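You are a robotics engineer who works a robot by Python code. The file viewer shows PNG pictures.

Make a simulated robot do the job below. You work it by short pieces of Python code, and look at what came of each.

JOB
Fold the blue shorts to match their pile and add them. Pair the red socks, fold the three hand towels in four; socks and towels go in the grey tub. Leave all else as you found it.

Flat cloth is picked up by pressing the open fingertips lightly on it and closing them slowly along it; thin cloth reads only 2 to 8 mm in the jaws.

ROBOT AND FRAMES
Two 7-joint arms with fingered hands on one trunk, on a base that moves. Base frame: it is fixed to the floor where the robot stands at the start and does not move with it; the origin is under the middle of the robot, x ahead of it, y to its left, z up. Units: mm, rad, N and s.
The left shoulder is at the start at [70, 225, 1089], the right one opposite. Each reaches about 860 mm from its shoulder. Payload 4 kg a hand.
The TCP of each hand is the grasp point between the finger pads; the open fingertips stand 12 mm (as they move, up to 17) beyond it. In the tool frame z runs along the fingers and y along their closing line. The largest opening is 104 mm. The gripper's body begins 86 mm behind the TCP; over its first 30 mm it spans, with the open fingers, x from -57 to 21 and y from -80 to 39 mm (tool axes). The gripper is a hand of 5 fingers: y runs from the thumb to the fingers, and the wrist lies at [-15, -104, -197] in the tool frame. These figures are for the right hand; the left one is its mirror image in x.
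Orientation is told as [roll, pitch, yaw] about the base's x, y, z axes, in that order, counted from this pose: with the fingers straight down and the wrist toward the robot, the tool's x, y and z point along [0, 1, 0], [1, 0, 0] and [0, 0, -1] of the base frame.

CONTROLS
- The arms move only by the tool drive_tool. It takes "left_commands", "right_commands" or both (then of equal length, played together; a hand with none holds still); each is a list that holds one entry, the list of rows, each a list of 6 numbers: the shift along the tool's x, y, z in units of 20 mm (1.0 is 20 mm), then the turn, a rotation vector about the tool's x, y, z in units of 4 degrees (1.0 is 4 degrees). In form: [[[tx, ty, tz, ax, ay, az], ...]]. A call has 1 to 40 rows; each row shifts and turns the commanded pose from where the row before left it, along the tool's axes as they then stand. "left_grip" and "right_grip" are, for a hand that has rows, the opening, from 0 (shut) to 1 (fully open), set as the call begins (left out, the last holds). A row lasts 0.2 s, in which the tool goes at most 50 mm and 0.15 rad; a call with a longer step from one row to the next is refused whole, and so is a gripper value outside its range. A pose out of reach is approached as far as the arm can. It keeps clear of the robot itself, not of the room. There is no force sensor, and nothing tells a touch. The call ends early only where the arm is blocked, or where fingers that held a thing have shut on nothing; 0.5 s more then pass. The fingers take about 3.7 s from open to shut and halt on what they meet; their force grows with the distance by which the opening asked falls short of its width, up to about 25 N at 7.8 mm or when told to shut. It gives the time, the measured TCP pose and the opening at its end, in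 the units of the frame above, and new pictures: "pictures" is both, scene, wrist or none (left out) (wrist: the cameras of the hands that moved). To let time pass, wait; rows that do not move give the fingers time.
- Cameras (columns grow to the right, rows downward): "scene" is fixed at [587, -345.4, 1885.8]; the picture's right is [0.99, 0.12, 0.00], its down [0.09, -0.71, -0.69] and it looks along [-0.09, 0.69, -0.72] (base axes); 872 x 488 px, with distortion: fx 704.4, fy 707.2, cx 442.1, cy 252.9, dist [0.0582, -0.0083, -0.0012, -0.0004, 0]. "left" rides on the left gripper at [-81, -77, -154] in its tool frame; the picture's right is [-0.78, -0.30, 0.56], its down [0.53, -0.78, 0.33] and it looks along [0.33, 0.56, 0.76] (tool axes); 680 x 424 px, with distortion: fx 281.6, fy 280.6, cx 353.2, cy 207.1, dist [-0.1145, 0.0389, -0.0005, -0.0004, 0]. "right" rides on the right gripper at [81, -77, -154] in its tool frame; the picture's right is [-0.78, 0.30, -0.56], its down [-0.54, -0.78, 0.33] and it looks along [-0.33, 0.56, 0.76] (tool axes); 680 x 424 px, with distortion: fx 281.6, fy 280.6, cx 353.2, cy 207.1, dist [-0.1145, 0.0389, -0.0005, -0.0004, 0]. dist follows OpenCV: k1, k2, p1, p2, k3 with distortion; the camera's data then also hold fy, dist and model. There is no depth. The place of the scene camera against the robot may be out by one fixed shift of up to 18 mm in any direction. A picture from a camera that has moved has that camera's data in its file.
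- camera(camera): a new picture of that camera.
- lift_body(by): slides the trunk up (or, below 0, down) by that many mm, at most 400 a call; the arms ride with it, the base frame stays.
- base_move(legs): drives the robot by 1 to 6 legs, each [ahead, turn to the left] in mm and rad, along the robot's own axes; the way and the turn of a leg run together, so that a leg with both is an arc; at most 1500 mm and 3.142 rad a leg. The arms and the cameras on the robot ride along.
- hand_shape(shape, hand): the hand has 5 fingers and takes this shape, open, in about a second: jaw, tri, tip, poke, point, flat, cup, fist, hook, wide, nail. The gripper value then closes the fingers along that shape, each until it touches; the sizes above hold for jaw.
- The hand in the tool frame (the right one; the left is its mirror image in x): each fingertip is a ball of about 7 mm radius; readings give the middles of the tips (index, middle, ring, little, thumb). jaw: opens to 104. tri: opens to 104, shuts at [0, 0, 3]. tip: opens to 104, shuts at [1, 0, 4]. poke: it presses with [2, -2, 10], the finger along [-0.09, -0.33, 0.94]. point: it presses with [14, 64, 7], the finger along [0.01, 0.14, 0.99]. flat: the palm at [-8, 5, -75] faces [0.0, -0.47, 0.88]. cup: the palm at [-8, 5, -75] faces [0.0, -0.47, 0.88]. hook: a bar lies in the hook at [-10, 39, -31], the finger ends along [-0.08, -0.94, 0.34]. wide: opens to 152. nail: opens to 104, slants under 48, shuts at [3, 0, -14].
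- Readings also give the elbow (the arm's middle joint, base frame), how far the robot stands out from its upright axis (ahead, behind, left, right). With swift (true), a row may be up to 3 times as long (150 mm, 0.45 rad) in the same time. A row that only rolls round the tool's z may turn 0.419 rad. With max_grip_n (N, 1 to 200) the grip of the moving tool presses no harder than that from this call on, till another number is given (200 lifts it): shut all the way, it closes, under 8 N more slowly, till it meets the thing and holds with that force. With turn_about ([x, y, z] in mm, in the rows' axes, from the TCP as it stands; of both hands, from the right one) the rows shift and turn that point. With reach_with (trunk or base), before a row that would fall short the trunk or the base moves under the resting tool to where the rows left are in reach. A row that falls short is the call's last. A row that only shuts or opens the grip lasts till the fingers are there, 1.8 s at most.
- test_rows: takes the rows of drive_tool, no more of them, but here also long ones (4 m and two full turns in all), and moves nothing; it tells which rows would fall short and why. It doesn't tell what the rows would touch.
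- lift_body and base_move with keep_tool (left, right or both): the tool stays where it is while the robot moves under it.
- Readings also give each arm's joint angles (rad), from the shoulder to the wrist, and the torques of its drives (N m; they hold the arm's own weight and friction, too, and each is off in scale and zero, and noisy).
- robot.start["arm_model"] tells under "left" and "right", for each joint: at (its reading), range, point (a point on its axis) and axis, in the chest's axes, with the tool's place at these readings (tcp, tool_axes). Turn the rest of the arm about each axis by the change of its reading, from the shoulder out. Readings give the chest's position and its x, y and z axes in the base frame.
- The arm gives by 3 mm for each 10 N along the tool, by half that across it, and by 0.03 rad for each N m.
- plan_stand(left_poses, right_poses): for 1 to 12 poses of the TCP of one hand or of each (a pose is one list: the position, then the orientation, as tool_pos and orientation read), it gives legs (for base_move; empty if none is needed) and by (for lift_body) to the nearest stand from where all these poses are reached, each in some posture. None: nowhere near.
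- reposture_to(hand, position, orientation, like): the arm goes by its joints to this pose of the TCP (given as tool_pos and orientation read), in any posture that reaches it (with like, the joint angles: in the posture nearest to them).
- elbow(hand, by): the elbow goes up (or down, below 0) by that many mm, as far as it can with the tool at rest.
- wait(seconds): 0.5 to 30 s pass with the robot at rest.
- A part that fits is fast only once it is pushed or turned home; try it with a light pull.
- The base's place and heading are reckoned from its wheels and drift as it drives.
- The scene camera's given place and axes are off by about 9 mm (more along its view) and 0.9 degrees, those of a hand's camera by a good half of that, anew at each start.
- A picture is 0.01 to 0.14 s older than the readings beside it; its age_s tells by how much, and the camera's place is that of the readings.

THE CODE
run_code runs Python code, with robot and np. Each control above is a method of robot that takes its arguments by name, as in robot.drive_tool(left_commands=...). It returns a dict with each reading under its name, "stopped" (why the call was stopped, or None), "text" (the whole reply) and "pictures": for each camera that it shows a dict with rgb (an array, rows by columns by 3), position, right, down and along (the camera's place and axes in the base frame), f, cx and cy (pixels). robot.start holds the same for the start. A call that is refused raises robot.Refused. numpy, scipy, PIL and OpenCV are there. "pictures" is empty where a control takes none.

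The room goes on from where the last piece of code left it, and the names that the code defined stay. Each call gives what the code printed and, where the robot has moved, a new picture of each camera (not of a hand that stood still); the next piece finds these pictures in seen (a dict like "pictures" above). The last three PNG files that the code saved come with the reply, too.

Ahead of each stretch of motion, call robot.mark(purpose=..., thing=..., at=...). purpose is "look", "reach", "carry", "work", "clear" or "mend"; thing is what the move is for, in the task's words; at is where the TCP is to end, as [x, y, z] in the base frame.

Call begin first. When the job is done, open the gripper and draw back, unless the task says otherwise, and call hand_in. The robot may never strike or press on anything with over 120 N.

Request:
begin()

```text
The code runs in /workdir/runs/start0.
clock: 0.0
left_tool_pos: [302.9, 449.3, 967.5]
left_orientation: [0.002, 0.0, -0.002]
left_opening: 103.7
left_shape: jaw
left_fingertips: [[-5.9, 57.9, 2.9], [10.8, 58.9, 3.6], [28.0, 60.1, -0.2], [42.2, 57.1, -19.5], [0.0, -59.1, 1.7]]
left_joint angles: [1.124, 2.295, -1.059, 2.36, 1.789, -0.84, 0.168]
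left_joint torques: [-0.33, 3.74, 6.39, -2.87, -0.12, 0.89, -0.01]
left_elbow: [-111.0, 484.0, 1187.0]
right_tool_pos: [435.8, 67.5, 949.6]
right_orientation: [0.0, 0.0, -0.002]
right_opening: 103.7
right_shape: jaw
right_fingertips: [[5.7, 58.0, 2.6], [-10.8, 58.6, 4.4], [-28.4, 59.0, -0.4], [-42.8, 57.0, -19.3], [0.2, -59.0, 2.3]]
right_joint angles: [1.883, 0.138, -1.653, 1.977, -1.923, 1.588, -1.29]
right_joint torques: [14.15, 2.13, 6.75, -0.17, -0.94, 0.28, -0.11]
right_elbow: [384.0, -251.0, 1189.0]
trunk travel left (down, up): [-584.0, 356.0]
robot x, y, heading: [1.4, -0.9, -0.003]
stands out: [510.0, 270.0, 560.0, 310.0]
chest position: [0.1, 0.2, 1089.2]
chest axes: [[1.0, 0.0, -0.0001], [0.0, 1.0, -0.0002], [0.0001, 0.0002, 1.0]]
at 0 s; pictures: scene, right, left
```

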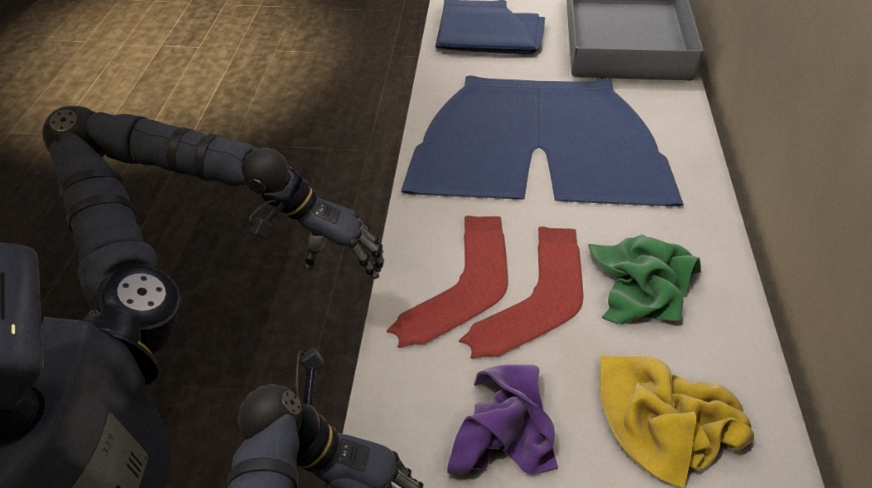

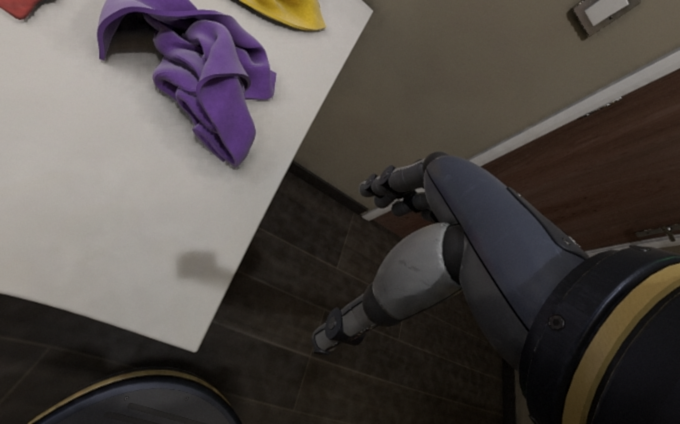

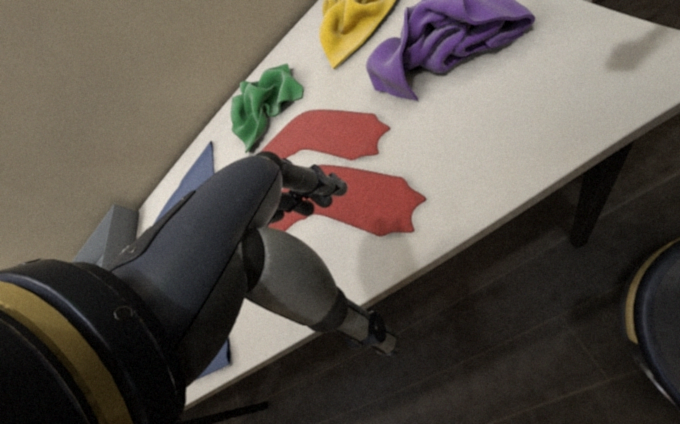

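```python
import numpy as np, cv2, json
from PIL import Image
S=robot.start
print(S.keys())
for k,v in S.items():
    if k not in('pictures','text'): print(k, v)
for k,p in S['pictures'].items():
    print(k,{a:(b if a!='rgb' else b.shape) for a,b in p.items()})
im=S['pictures']['scene']['rgb']
Image.fromarray(im[0:250,380:760]).resize((1520,1000),Image.LANCZOS).save('a.png')
Image.fromarray(im[200:488,360:800]).resize((1540,1008),Image.LANCZOS).save('b.png')
```

```text
dict_keys(['stopped', 'text', 'clock', 'left_tool_pos', 'left_orientation', 'left_opening', 'left_shape', 'left_fingertips', 'left_joint angles', 'left_joint torques', 'left_elbow', 'right_tool_pos', 'right_orientation', 'right_opening', 'right_shape', 'right_fingertips', 'right_joint angles', 'right_joint torques', 'right_elbow', 'trunk travel left (down, up)', 'robot x, y, heading', 'stands out', 'chest position', 'chest axes', 'pictures', 'arm_model'])
stopped None
clock 0.0
left_tool_pos [302.9, 449.3, 967.5]
left_orientation [0.002, 0.0, -0.002]
left_opening 103.7
left_shape jaw
left_fingertips [[-5.9, 57.9, 2.9], [10.8, 58.9, 3.6], [28.0, 60.1, -0.2], [42.2, 57.1, -19.5], [0.0, -59.1, 1.7]]
left_joint angles [1.124, 2.295, -1.059, 2.36, 1.789, -0.84, 0.168]
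left_joint torques [-0.33, 3.74, 6.39, -2.87, -0.12, 0.89, -0.01]
left_elbow [-111.0, 484.0, 1187.0]
right_tool_pos [435.8, 67.5, 949.6]
right_orientation [0.0, 0.0, -0.002]
right_opening 103.7
right_shape jaw
right_fingertips [[5.7, 58.0, 2.6], [-10.8, 58.6, 4.4], [-28.4, 59.0, -0.4], [-42.8, 57.0, -19.3], [0.2, -59.0, 2.3]]
right_joint angles [1.883, 0.138, -1.653, 1.977, -1.923, 1.588, -1.29]
right_joint torques [14.15, 2.13, 6.75, -0.17, -0.94, 0.28, -0.11]
right_elbow [384.0, -251.0, 1189.0]
trunk travel left (down, up) [-584.0, 356.0]
robot x, y, heading [1.4, -0.9, -0.003]
stands out [510.0, 270.0, 560.0, 310.0]
chest position [0.1, 0.2, 1089.2]
chest axes [[1.0, 0.0, -0.0001], [0.0, 1.0, -0.0002], [0.0001, 0.0002, 1.0]]
arm_model {'left': {'at': [1.12347, 2.29458, -1.05941, 2.36003, 1.78844, -0.83915, 0.1679], 'range': [[-1.15192, 2.96706], [-0.40143, 2.56563], [-2.56563, 2.56563], [0.03491, 2.51327], [-2.86234, 2.86234], [-2.00713, 2.00713], [-3.00197, 3.00197]], 'point': [[69.9, 154.8, 0.1], [69.9, 224.8, 0.1], [10.8, 299.0, 28.5], [-111.2, 483.6, 97.9], [-10.2, 489.9, 95.1], [198.1, 463.6, 75.8], [231.2, 463.7, 31.9]], 'axis': [[0.0, -1.0, -0.0002], [0.4324, -0.0002, 0.9017], [0.5972, -0.7492, -0.2865], [-0.0465, 0.3243, -0.9448], [-0.9879, 0.125, 0.0915], [-0.1342, -0.9856, -0.1031], [-0.6025, -0.0014, 0.7981]], 'slides': [False, False, False, False, False, False, False], 'tcp': [302.6, 449.0, -121.4], 'tool_axes': [[0.0009, 1.0, 0.0024], [1.0, -0.0009, 0.0008], [0.0008, 0.0024, -1.0]]}, 'right': {'at': [1.88356, 0.13788, -1.65248, 1.97763, -1.92318, 1.58825, -1.29015], 'range': [[-1.15192, 2.96706], [-0.40143, 2.56563], [-2.56563, 2.56563], [0.03491, 2.51327], [-2.86234, 2.86234], [-2.00713, 2.00713], [-3.00197, 3.00197]], 'point': [[69.9, -155.2, 0.0], [69.9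, -225.2, 0.0], [163.2, -238.8, 30.2], [384.0, -250.9, 99.9], [379.7, -150.2, 90.0], [331.2, 52.4, 57.8], [364.3, 52.3, 13.9]], 'axis': [[0.0, -1.0, -0.0002], [0.3077, 0.0002, -0.9515], [0.9424, -0.1375, 0.3048], [-0.296, 0.0806, 0.9518], [-0.2302, 0.961, -0.153], [-0.7679, -0.2759, -0.578], [0.6017, -0.0012, -0.7987]], 'slides': [False, False, False, False, False, False, False], 'tcp': [435.6, 67.1, -139.5], 'tool_axes': [[0.0016, 1.0, -0.0003], [1.0, -0.0016, -0.0002], [-0.0002, -0.0003, -1.0]]}}
scene {'position': array([ 587. , -345.4, 1885.8]), 'right': array([0.9922, 0.1244, 0.    ]), 'down': array([ 0.0895, -0.7141, -0.6943]), 'along': array([-0.0864,  0.6889, -0.7196]), 'f': 704.4, 'cx': 442.1, 'cy': 252.9, 'fy': 707.2, 'dist': array([ 0.0582, -0.0083, -0.0012, -0.0004,  0.    ]), 'model': 'radial', 'age_s': 0.09, 'rgb': (488, 872, 3)}
right {'position': array([ 358.8,  148.6, 1102.3]), 'right': array([ 0.2951, -0.7759,  0.5576]), 'down': array([-0.7768, -0.5346, -0.3327]), 'along': array([ 0.5563, -0.335 , -0.7605]), 'f': 281.6, 'cx': 353.2, 'cy': 207.1, 'fy': 280.6, 'dist': array([-0.1145,  0.0389, -0.0005, -0.0004,  0.    ]), 'model': 'radial', 'age_s': 0.076, 'rgb': (424, 680, 3)}
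left {'position': array([ 226.2,  367.7, 1121.9]), 'right': array([-0.2953, -0.775 , -0.5587]), 'down': array([-0.7762,  0.5356, -0.3325]), 'along': array([ 0.557 ,  0.3355, -0.7597]), 'f': 281.6, 'cx': 353.2, 'cy': 207.1, 'fy': 280.6, 'dist': array([-0.1145,  0.0389, -0.0005, -0.0004,  0.    ]), 'model': 'radial', 'age_s': 0.079, 'rgb': (424, 680, 3)}
at 0 s; pictures: a.png, b.png
```

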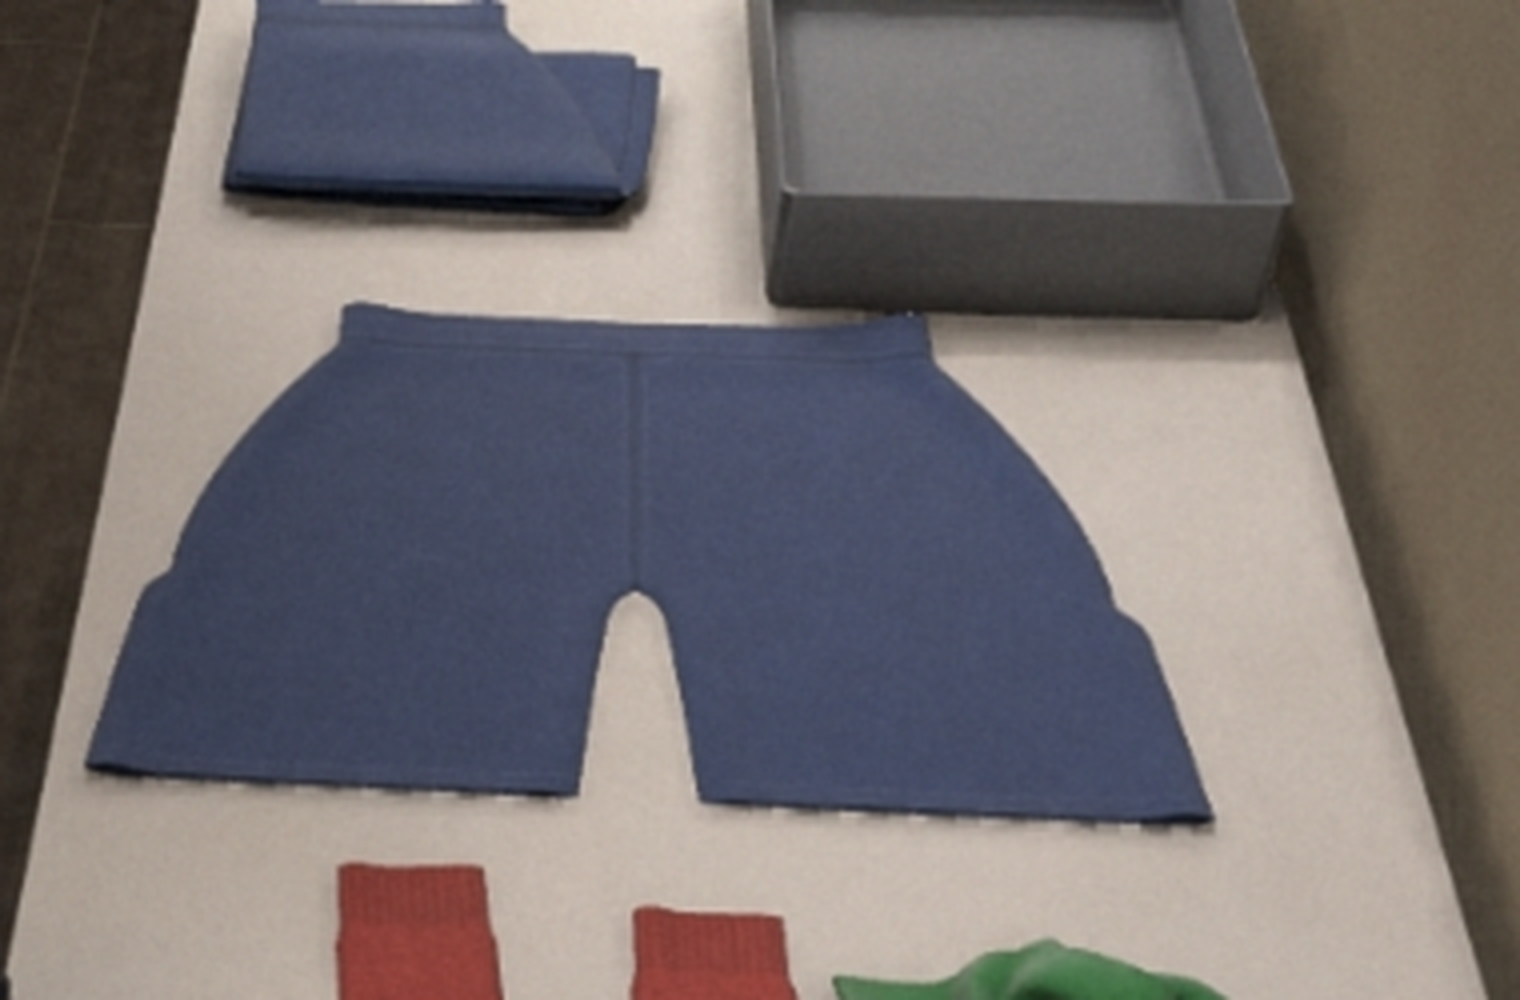

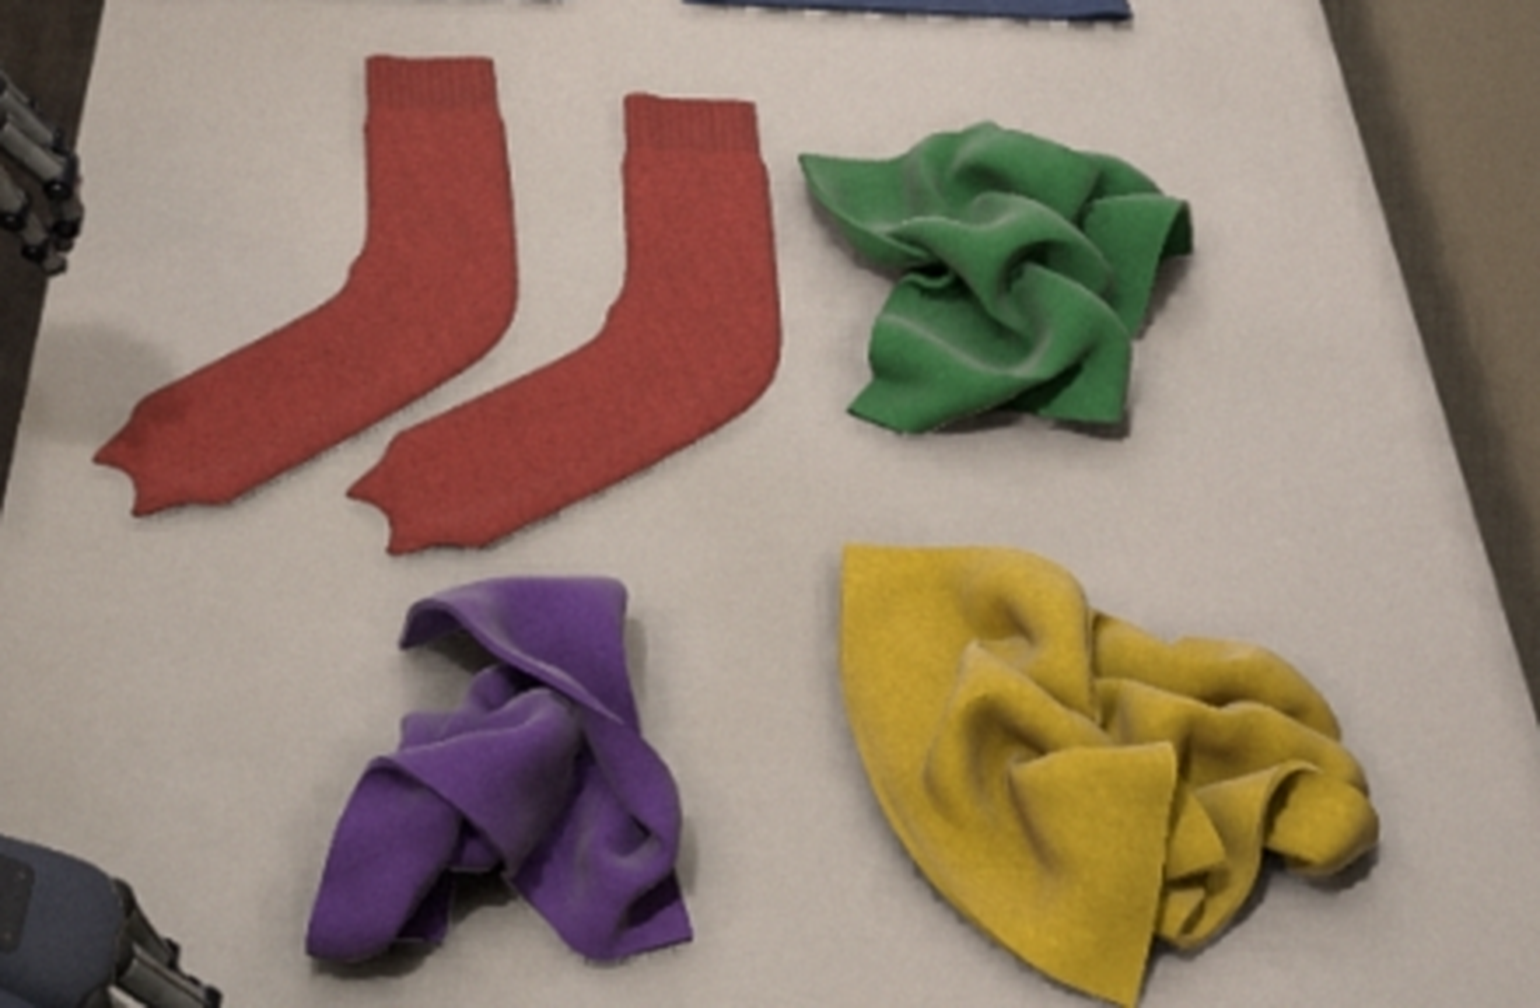

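```python
from scipy.spatial.transform import Rotation as Rot
def Kof(p): return np.array([[p['f'],0,p['cx']],[0,p['fy'],p['cy']],[0,0,1.]])
def Rof(p): return np.array([p['right'],p['down'],p['along']],float)
def ray(p,uv):
    n=cv2.undistortPointsIter(np.array([[uv]],float),Kof(p),np.array(p['dist'],float),None,None,(cv2.TERM_CRITERIA_COUNT|cv2.TERM_CRITERIA_EPS,100,1e-9))[0,0]
    d=Rof(p).T@np.array([n[0],n[1],1.]); return np.array(p['position'],float),d/np.linalg.norm(d)
def onz(p,uv,z):
    o,d=ray(p,uv); return o+d*(z-o[2])/d[2]
def proj(p,X):
    X=np.atleast_2d(np.array(X,float)); c=(X-p['position'])@Rof(p).T
    uv,_=cv2.projectPoints(c,np.zeros(3),np.zeros(3),Kof(p),np.array(p['dist'],float)); return uv[:,0]
def tri(obs):
    A=np.zeros((3,3));b=np.zeros(3);rs=[ray(p,uv) for p,uv in obs]
    for o,d in rs:
        M=np.eye(3)-np.outer(d,d);A+=M;b+=M@o
    X=np.linalg.solve(A,b); return X,[float(np.linalg.norm(np.cross(X-o,d))) for o,d in rs]
P0=S['pictures']
def crop(p,box,s,name,grid=0):
    x0,y0,x1,y1=box; im=p['rgb'] if isinstance(p,dict) else p
    o=cv2.resize(np.ascontiguousarray(im[y0:y1,x0:x1]),None,fx=s,fy=s,interpolation=cv2.INTER_CUBIC)
    if grid:
        for x in range((x0//grid+1)*grid,x1,grid):
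            X=int((x-x0+.5)*s); cv2.line(o,(X,0),(X,10),(0,255,255),1); cv2.putText(o,str(x),(X-12,22),0,.4,(0,255,255),1)
        for y in range((y0//grid+1)*grid,y1,grid):
            Y=int((y-y0+.5)*s); cv2.line(o,(0,Y),(10,Y),(0,255,255),1); cv2.putText(o,str(y),(12,Y+4),0,.4,(0,255,255),1)
    Image.fromarray(o).save(name)
np.set_printoptions(precision=1,suppress=True)
sc,L,Rr=P0['scene'],P0['left'],P0['right']
for a,b in [((387,331),(426,199)),((399,347),(413,232)),((387,331),(413,232)),((399,347),(426,199)),((459,341),(381,153)),((471,358),(390,127))]:
    print(tri([(sc,a),(L,b)]))
crop(L,(200,0,560,260),4,'a.png',20); crop(Rr,(0,0,400,260),4,'b.png',20)
```

```text
(array([382.4, 412. , 863.1]), [13.511072044362002, 13.511072044362068])
(array([397.5, 458.2, 764.6]), [5.9518979046068985, 5.951897904606767])
(array([375.7, 448.7, 818.5]), [10.24449671105086, 10.244496711050934])
(array([404.4, 415.2, 818.7]), [9.958075100493087, 9.95807510049309])
(array([514. , 441.3, 815.4]), [12.286567898266846, 12.286567898266844])
(array([541. , 407.5, 817.7]), [9.363866144567703, 9.363866144567728])
at 0 s; pictures: a.png, b.png
```

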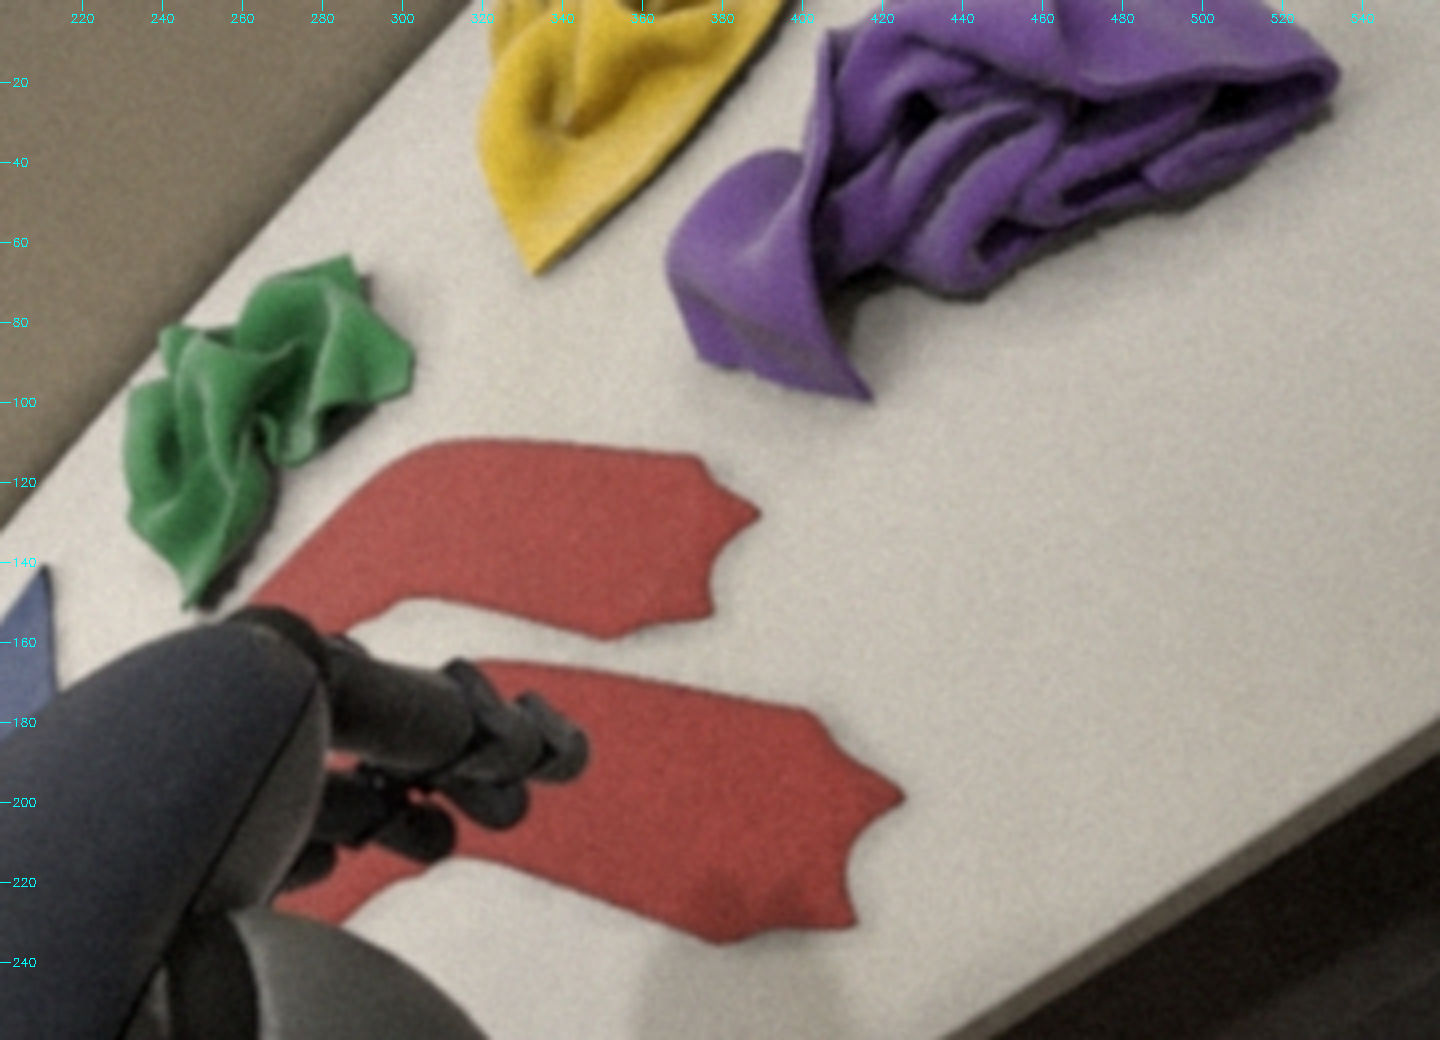

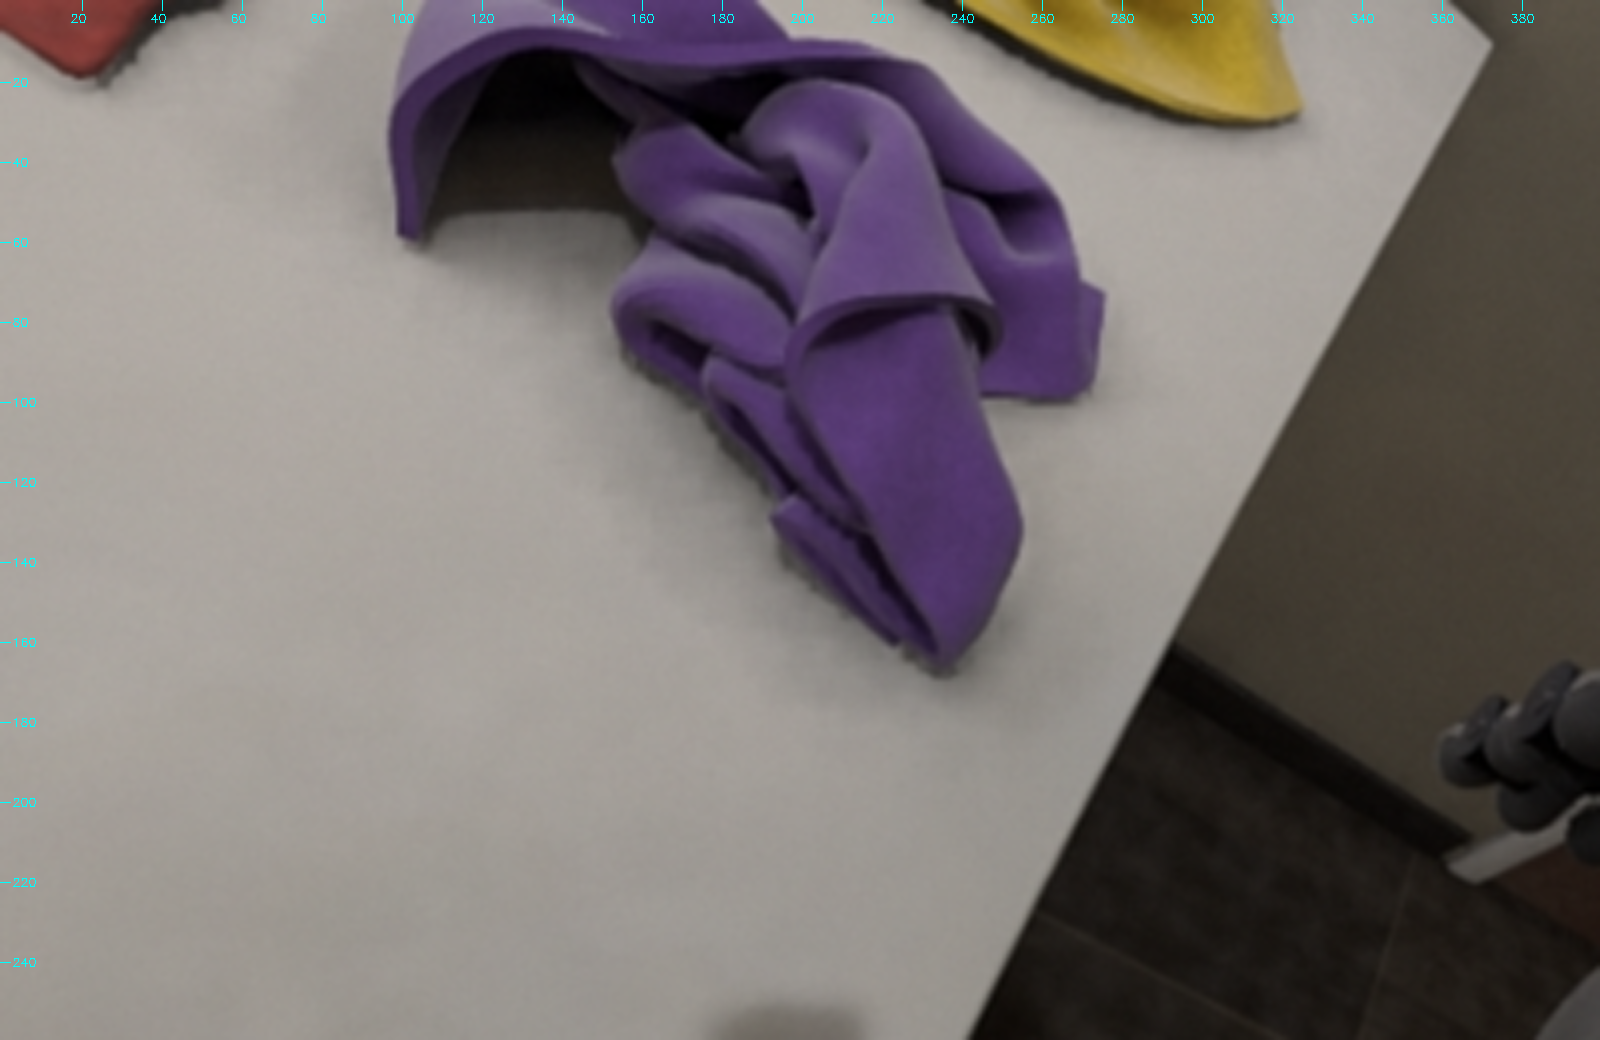

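```python
print('purple tip',tri([(L,(417.5,99.5)),(Rr,(101,59))]), tri([(L,(417.5,99.5)),(Rr,(101,59)),(sc,(475,385))]))
print('purple end',tri([(L,(534,18)),(Rr,(235,165))]))
for z in (790,800,810,820,830):
    print(z)
    print(' R near edge',onz(Rr,(197,351),z),onz(Rr,(2,294),z),'far corner',onz(Rr,(372.5,10.5),z))
    print(' L near edge',onz(L,(559,178.5),z),onz(L,(436,259),z), 'right edge',onz(L,(595,3),z),onz(L,(678,29),z))
    print(' sock B',onz(L,(373,113.5),z), onz(Rr,(21,19.5),z), onz(L,(389.5,128),z))
    print(' S near edge',onz(sc,(343,430),z),onz(sc,(429,2),z),' far',onz(sc,(823,486),z),onz(sc,(701,80),z))
im=sc['rgb'].copy()
def toolR(o): return Rot.from_euler('xyz',o).as_matrix()@np.array([[0,1,0],[1,0,0],[0,0,-1.]]).T
for h in('left','right'):
    T=np.array(S[h+'_fingertips'])@toolR(S[h+'_orientation']).T+S[h+'_tool_pos']
    print(h,proj(sc,T))
crop(sc,(240,180,420,300),8,'a.png',10)
crop(L,(500,0,680,200),6,'b.png',10)
```

```text
purple tip (array([551.3, 343.9, 806.8]), [2.56217766603277, 2.5621776660328552]) (array([553.1, 349.7, 810.7]), [5.039288247977354, 9.378617568605614, 13.960161725243294])
purple end (array([521.9, 173.4, 826. ]), [3.1812175772243596, 3.1812175772244062])
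790
 R near edge [348.9 106.9 790. ] [339.1 250.8 790. ] far corner [1115.8  150.7  790. ]
 L near edge [344.4 275.2 790. ] [334.7 436.5 790. ] right edge [517.7 102.  790. ] [420.8  98.6 790. ]
 sock B [611.7 415.7 790. ] [546.9 410.2 790. ] [558.9 404.5 790. ]
 S near edge [337.8 260.1 790. ] [ 273.1 1816.7  790. ]  far [1130.9  262.4  790. ] [1088.8 1454.8  790. ]
800
 R near edge [349.2 108.2 800. ] [339.7 247.5 800. ] far corner [1091.5  150.6  800. ]
 L near edge [340.8 278.  800. ] [331.4 434.4 800. ] right edge [508.9 110.  800. ] [414.9 106.7 800. ]
 sock B [600.1 414.2 800. ] [540.9 401.8 800. ] [548.9 403.4 800. ]
 S near edge [340.1 254.6 800. ] [ 276. 1797.  800.]  far [1126.   256.9  800. ] [1084.3 1438.4  800. ]
810
 R near edge [349.5 109.6 810. ] [340.4 244.2 810. ] far corner [1067.3  150.5  810. ]
 L near edge [337.3 280.8 810. ] [328.2 432.3 810. ] right edge [500.1 118.  810. ] [409.1 114.8 810. ]
 sock B [588.5 412.8 810. ] [534.9 393.4 810. ] [538.9 402.3 810. ]
 S near edge [342.3 249.  810. ] [ 278.9 1777.2  810. ]  far [1121.   251.3  810. ] [1079.7 1422.   810. ]
820
 R near edge [349.8 110.9 820. ] [341. 241. 820.] far corner [1043.   150.5  820. ]
 L near edge [333.7 283.6 820. ] [324.9 430.2 820. ] right edge [491.3 126.  820. ] [403.2 122.9 820. ]
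 sock B [576.9 411.3 820. ] [528.9 385.  820. ] [528.9 401.2 820. ]
 S near edge [344.6 243.5 820. ] [ 281.7 1757.5  820. ]  far [1116.   245.8  820. ] [1075.1 1405.6  820. ]
830
 R near edge [350.2 112.2 830. ] [341.6 237.7 830. ] far corner [1018.8  150.4  830. ]
 L near edge [330.1 286.4 830. ] [321.6 428.2 830. ] right edge [482.5 134.  830. ] [397.3 131.1 830. ]
 sock B [565.2 409.9 830. ] [522.9 376.7 830. ] [518.8 400.1 830. ]
 S near edge [346.9 238.  830. ] [ 284.6 1737.8  830. ]  far [1111.1  240.3  830. ] [1070.5 1389.1  830. ]
left [[369.4 285.3]
 [371.9 278.5]
 [374.3 269.9]
 [373.4 256.4]
 [304.4 276. ]]
right [[412.6 505.2]
 [411.2 517.7]
 [409.3 529.2]
 [405.5 533.9]
 [328.  498.8]]
at 0 s; pictures: a.png, b.png
```

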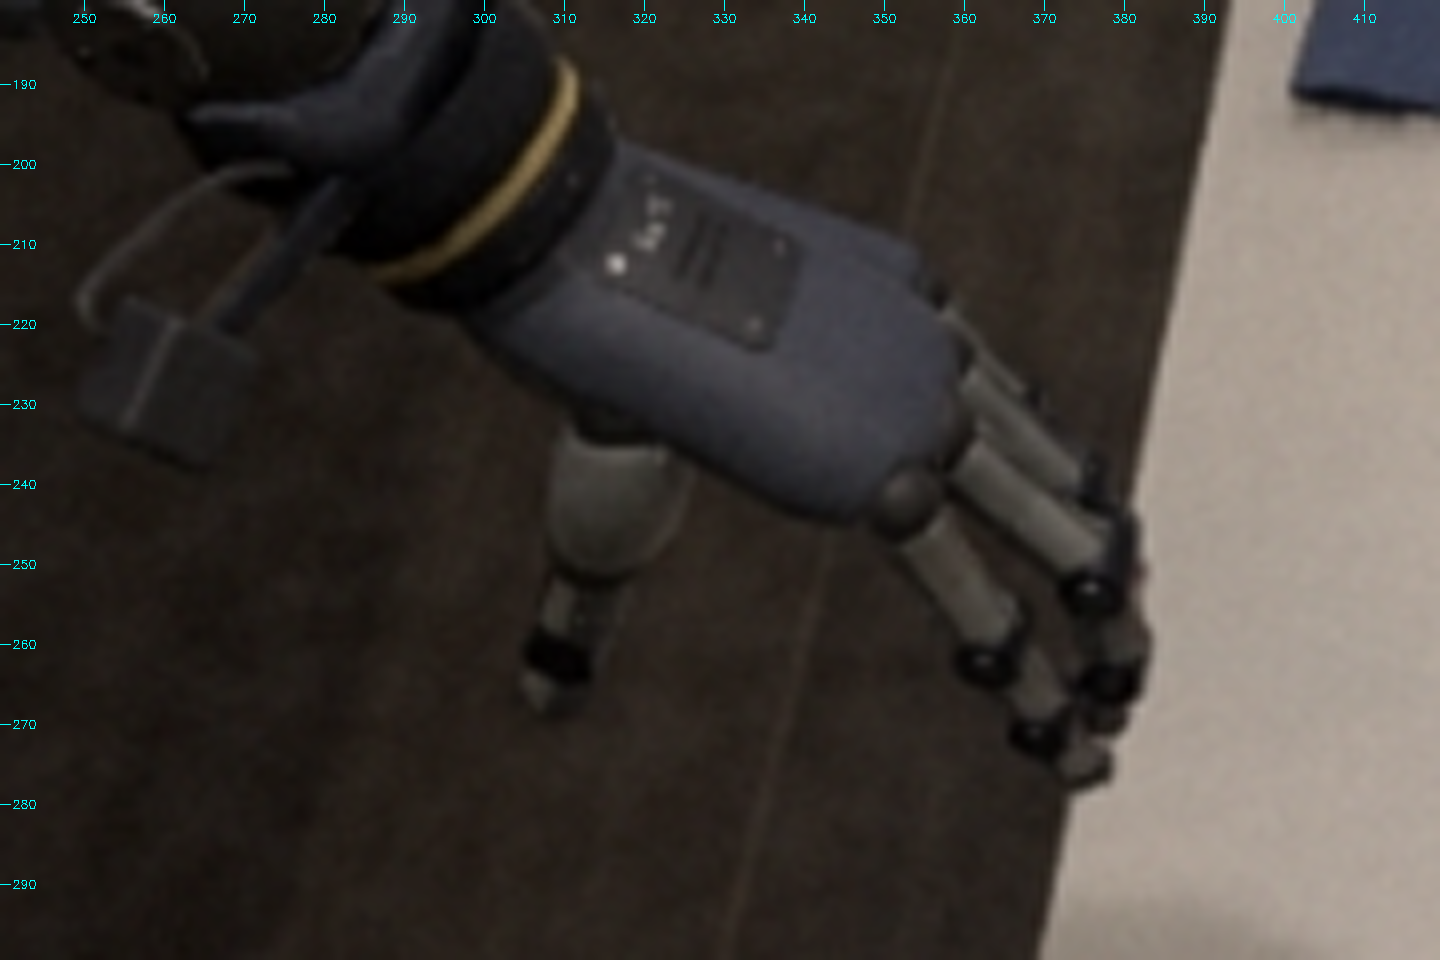

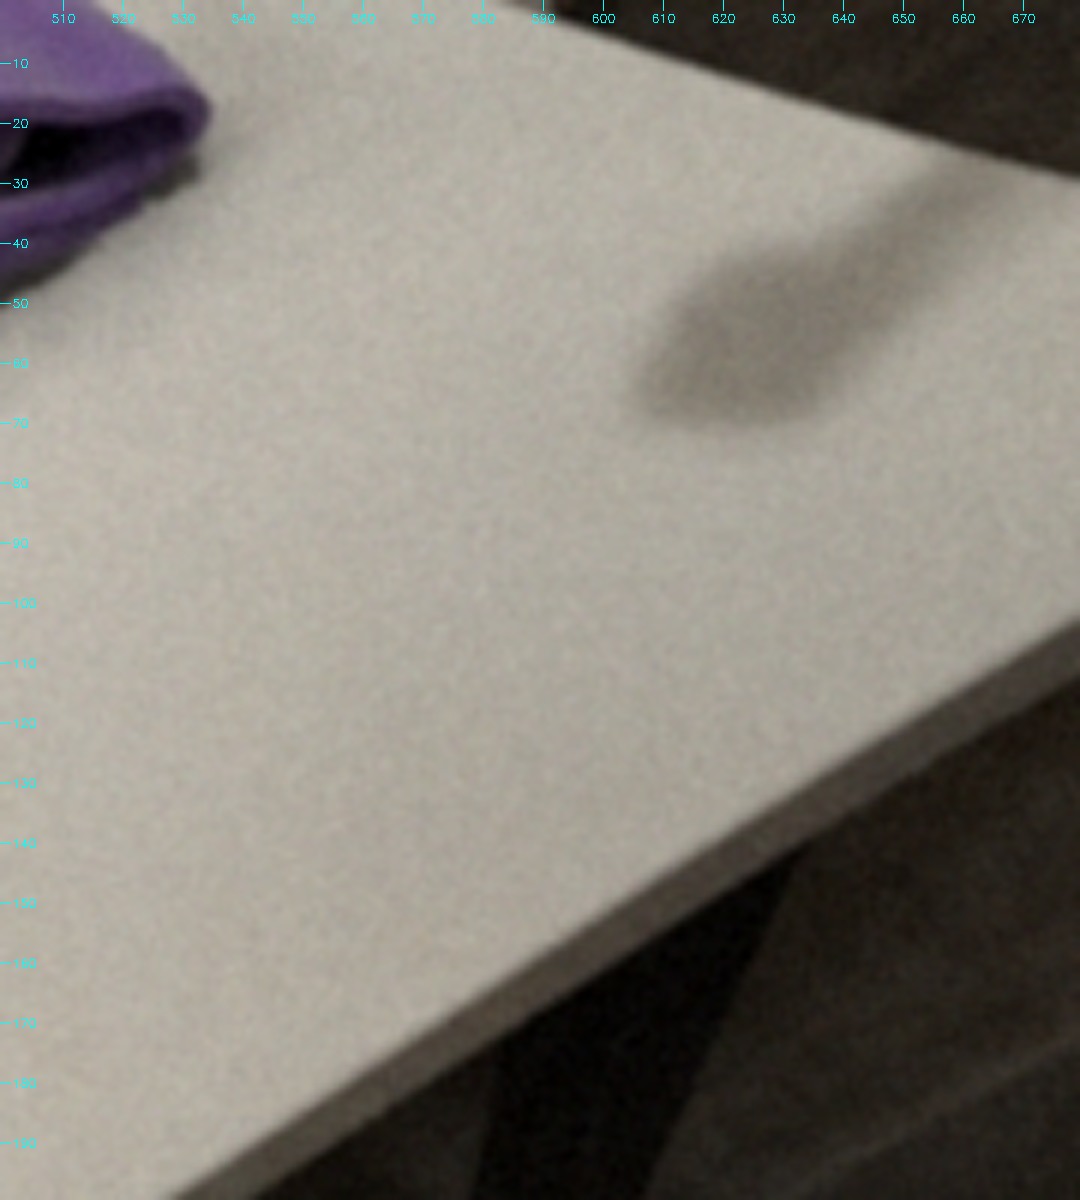

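```python
crop(sc,(370,200,710,380),4.5,'a.png',10)
crop(L,(290,150,420,380),5,'b.png',10)
crop(Rr,(300,150,430,380),5,'c.png',10)
for h,p in(('left',L),('right',Rr)):
    T=np.array(S[h+'_fingertips'])@toolR(S[h+'_orientation']).T+S[h+'_tool_pos']
    print(h,proj(p,T))
```

```text
left [[339.8 192.2]
 [324.3 203. ]
 [305.4 211.5]
 [276.4 216.2]
 [385.9 350.2]]
right [[368.4 190.6]
 [382.9 202.3]
 [402.7 211.6]
 [431.9 215.6]
 [320.7 348.9]]
at 0 s; pictures: a.png, b.png, c.png
```

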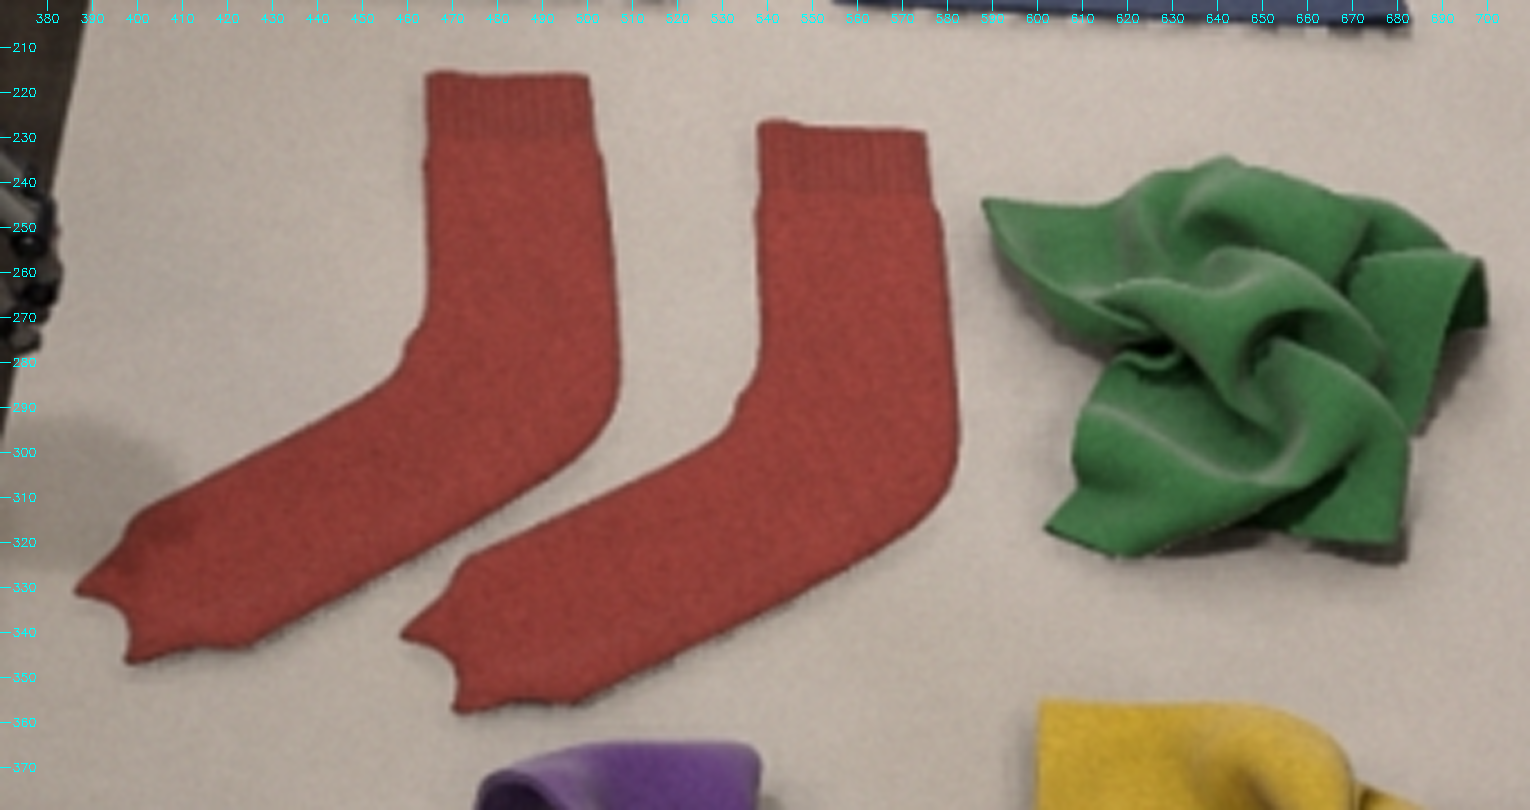

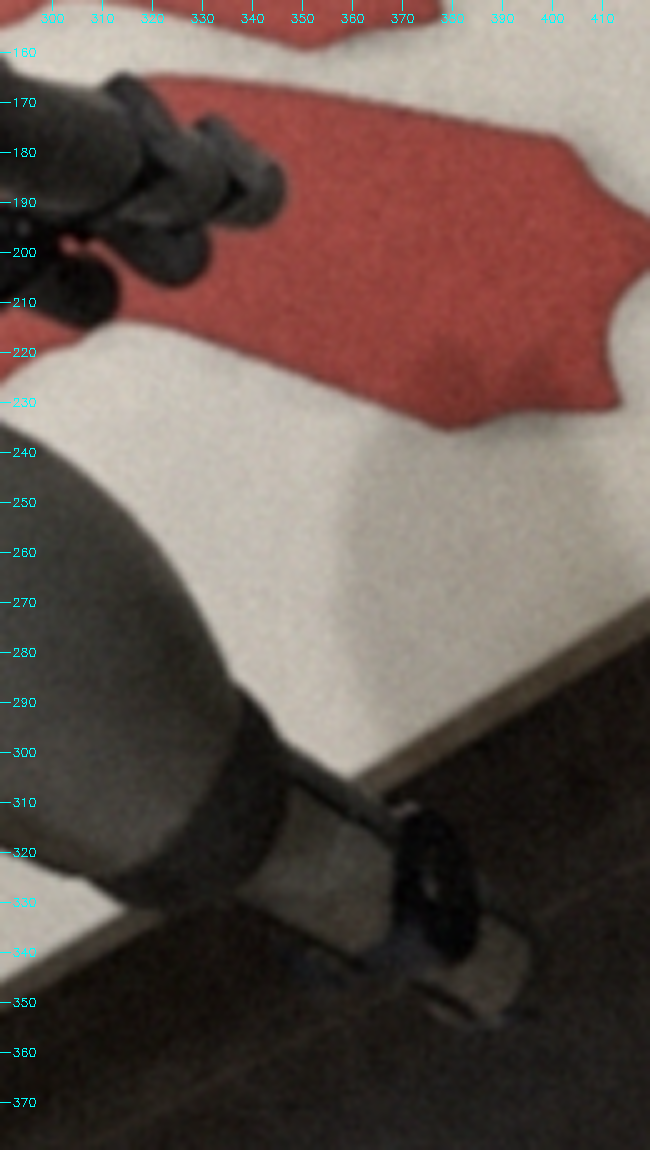

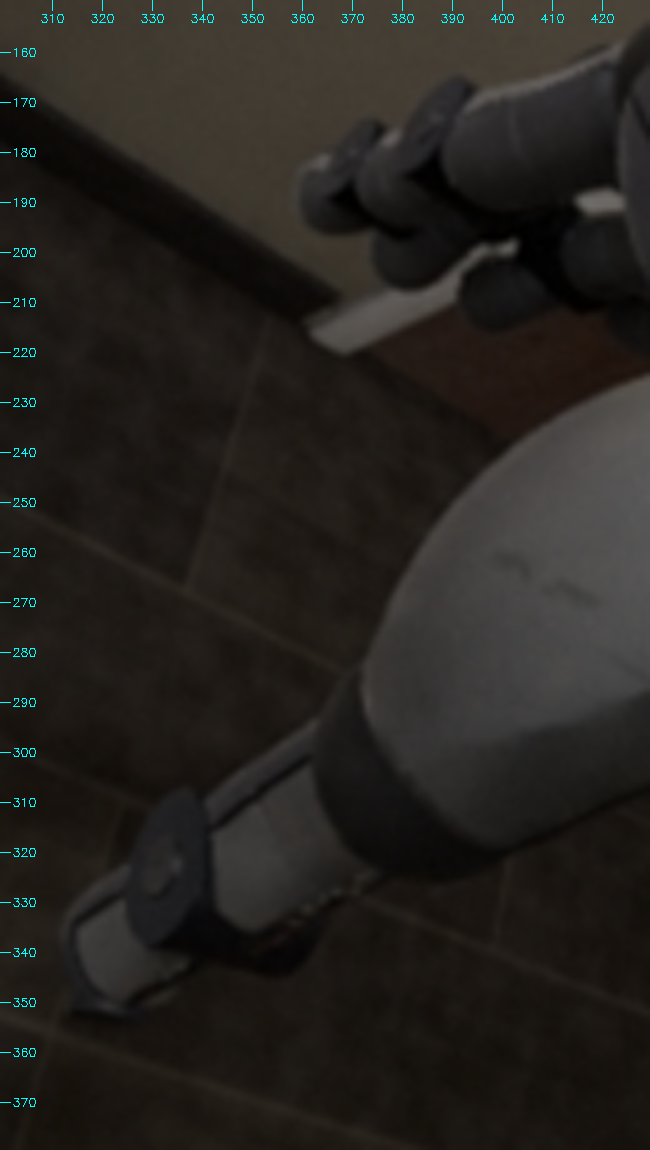

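```python
from scipy.optimize import least_squares
def corr(p,c):
    # c: 3 shift (camera axes), 3 rotvec (camera axes)
    q=dict(p); R0=Rof(p); q['position']=np.array(p['position'],float)+R0.T@c[:3]
    R1=Rot.from_rotvec(c[3:6]).as_matrix()@R0; q['right'],q['down'],q['along']=R1; return q
feats=[(3,{'s':(386,331),'l':(413.5,230.5)}),(3,{'s':(397.5,347),'l':(426,199)}),(3,{'s':(399.5,313.5),'l':(379,235.5)}),(3,{'s':(424,343),'l':(402,177.5)}),
(3,{'s':(458.5,340.5),'l':(377.5,153)}),(3,{'s':(470.5,358),'l':(389.5,128),'r':(21,19.5)}),(3,{'s':(473,323.5),'l':(351,159.5)}),(3,{'s':(497,356),'l':(373.5,113.5)}),
(4,{'s':(600.5,355),'l':(333.5,68)}),(None,{'s':(588,243.5),'l':(245.5,151.5)}),(3,{'s':(683,205),'l':(211,141)}),(4,{'s':(474.5,384.5),'l':(417.5,99.5),'r':(101,59)})]
tipsW={h:np.array(S[h+'_fingertips'])@toolR(S[h+'_orientation']).T+S[h+'_tool_pos'] for h in('left','right')}
known=[('s',tipsW['left'][0],(375,275)),('s',tipsW['left'][4],(307.5,265.5)),('l',tipsW['left'][0],(339,187.5)),('l',tipsW['left'][1],(324,199.5)),('l',tipsW['left'][4],(386,344)),
('r',tipsW['right'][0],(366,189)),('r',tipsW['right'][1],(381.5,200)),('r',tipsW['right'][4],(321,342))]
def edgept(p,a,b,n=200):
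    g=cv2.GaussianBlur(p['rgb'].astype(np.float32).mean(2),(0,0),0.7); t=np.linspace(0,1,n); u=a[0]+(b[0]-a[0])*t; v=a[1]+(b[1]-a[1])*t
    val=cv2.remap(g,u.astype(np.float32)[None],v.astype(np.float32)[None],cv2.INTER_CUBIC)[0]; gr=np.abs(np.gradient(cv2.GaussianBlur(val[None],(0,0),4)[0])); i=np.argmax(gr[8:-8])+8; return (u[i],v[i])
near=[('s',edgept(sc,(x-8,y),(x+8,y))) for x,y in[(428,5),(411,100),(394,180),(363,330),(346,410)]]+[('r',edgept(Rr,(x,y-8),(x,y+8))) for x,y in[(10,296),(100,322),(180,346)]]+[('l',edgept(L,(x,y-8),(x,y+6))) for x,y in[(670,107),(560,178),(440,257)]]
far=[('s',edgept(sc,(x-8,y),(x+8,y))) for x,y in[(707,100),(737,200),(767,300),(797,400),(820,480)]]+[('l',edgept(L,(x-8,y),(x+8,y))) for x,y in[(300,17),(250,73),(210,120)]]+[('r',(372.5,10.5))]
side=[('r',edgept(Rr,(x-8,y),(x+8,y))) for x,y in[(360,33),(300,147),(250,242),(205,335)]]+[('l',edgept(L,(x,y-6),(x,y+6))) for x,y in[(610,8),(645,19),(675,28)]]
def res(x):
    cams={'s':corr(sc,x[0:6]),'l':corr(L,x[6:12]),'r':corr(Rr,x[12:18])}; zt,th,e1,e2,e3=x[18:23]; r=[]
    r+=list(x[0:3]/[9,9,12])+list(x[3:6]/0.01)+list(x[6:9]/3)+list(x[9:12]/0.006)+list(x[12:15]/3)+list(x[15:18]/0.006)
    for i,(h,ob) in enumerate(feats):
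        X=x[23+3*i:26+3*i]
        if h is not None: r.append((X[2]-zt-h)/1.5)
        for k,uv in ob.items(): r+=list((proj(cams[k],X)[0]-uv)/0.8)
    for k,X,uv in known: r+=list((proj(cams[k],X)[0]-uv)/(1.5 if k=='s' else 2.5))
    n=np.array([np.cos(th),np.sin(th),0]); m=np.array([-np.sin(th),np.cos(th),0])
    for k,uv in near: r.append((onz(cams[k],uv,zt)@n-e1)/2)
    for k,uv in far: r.append((onz(cams[k],uv,zt)@n-e2)/4)
    for k,uv in side: r.append((onz(cams[k],uv,zt)@m-e3)/2)
    return np.array(r)
x0=np.r_[np.zeros(18),803,0.04,350,1100,95,np.concatenate([onz(sc,ob['s'],806) for h,ob in feats])]
o=least_squares(res,x0,x_scale='jac',loss='soft_l1'); x=o.x
np.set_printoptions(precision=3,suppress=True)
print(x[:23]); print(np.round(res(x),1)); cov=np.linalg.inv(o.jac.T@o.jac); print(np.sqrt(np.diag(cov))[:23])
np.set_printoptions(precision=1,suppress=True)
CAL={'scene':x[0:6],'left':x[6:12],'right':x[12:18]}; ZT=x[18]; TH=x[19]
def ortho(p,xr,yr,z,s=1.0,name=None,grid=50):
    # picture: up = +x, left = +y (as the robot sees it)
    xs=np.arange(xr[1],xr[0],-1/s); ys=np.arange(yr[1],yr[0],-1/s); Y,X=np.meshgrid(ys,xs)
    W=np.stack([X,Y,np.full_like(X,z)],-1).reshape(-1,3); c=(W-p['position'])@Rof(p).T
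    zz=np.maximum(c[:,2],1e-3); a=c[:,0]/zz;b=c[:,1]/zz;r2=a*a+b*b;k1,k2,p1,p2,k3=p['dist'];f=1+k1*r2+k2*r2*r2
    u=(a*f+2*p1*a*b+p2*(r2+2*a*a))*p['f']+p['cx']; v=(b*f+p1*(r2+2*b*b)+2*p2*a*b)*p['fy']+p['cy']; u[(c[:,2]<1)|(r2>4)]=-99
    o=cv2.remap(p['rgb'],u.reshape(X.shape).astype(np.float32),v.reshape(X.shape).astype(np.float32),cv2.INTER_CUBIC)
    if name:
        g=o.copy()
        for xx in range(int(np.ceil(xr[0]/grid))*grid,int(xr[1]),grid):
            r=int((xr[1]-xx)*s); cv2.putText(g,str(xx),(2,r+4),0,.4,(0,255,255),1)
            for yy in range(int(np.ceil(yr[0]/grid))*grid,int(yr[1]),grid):
                cc=int((yr[1]-yy)*s); cv2.drawMarker(g,(cc,r),(0,255,255),cv2.MARKER_CROSS,5,1)
        for yy in range(int(np.ceil(yr[0]/grid))*grid,int(yr[1]),grid):
            cv2.putText(g,str(yy),(int((yr[1]-yy)*s)-14,12),0,.4,(0,255,255),1)
        Image.fromarray(g).save(name)
    return o
SC0=corr(sc,CAL['scene'])
ortho(SC0,(200,1200),(50,2000),ZT+2,0.9,'a.png',100)
ortho(SC0,(250,1150),(800,1950),ZT+4,1.3,'b.png',50);
```

```text
[   6.835    5.303   -0.205    0.011    0.01     0.001    1.158    1.464
   -0.204    0.009    0.004   -0.007   -0.405    2.512   -6.562   -0.006
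   -0.007   -0.005  799.16     0.047  349.22  1127.66    93.648]
[ 0.8  0.6 -0.   1.1  1.   0.1  0.4  0.5 -0.1  1.4  0.7 -1.1 -0.1  0.8
 -2.2 -0.9 -1.1 -0.9 -0.1 -0.2  0.  -0.1 -0.1 -0.2 -0.1 -0.3  0.1 -0.2
  0.2  0.4 -0.1  0.2  0.2  0.1  0.   0.3 -0.1  0.1  0.1  0.1 -0.   0.1
  0.1 -0.2  0.8 -0.2  0.5 -0.6 -0.3  0.2  0.1  0.1 -0.1  0.2  0.1  0.2
  0.3 -0.3  0.5  0.2  0.6  0.1  0.7 -0.3  0.6 -0.   0.5 -0.6  0.1 -0.3
 -0.2 -0.1 -0.2 -0.4 -0.1 -0.3 -0.  -0.6 -0.2  0.1  0.2 -1.5 -0.3  0.3
 -0.2  0.2  0.2  0.  -0.2 -0.1  0.3  0.2  0.2 -0.4  0.3  0.2 -0.2  0.2
  0.3 -0.2 -0.   0.  -0.2 -0.2  0.1  0.2  0.1 -0.5  0.   0.   0.   0.1
  0.2  0.9 -0.  -0.4 -0.9  0.9  0.2 -0.4 -0.4  0.1  0.  -0.1]
[8.691 6.417 9.491 0.005 0.007 0.005 1.121 1.464 1.777 0.005 0.003 0.005
 1.426 1.806 2.432 0.006 0.006 0.005 3.644 0.005 1.917 8.489 2.782]
at 0 s; pictures: a.png, b.png
```

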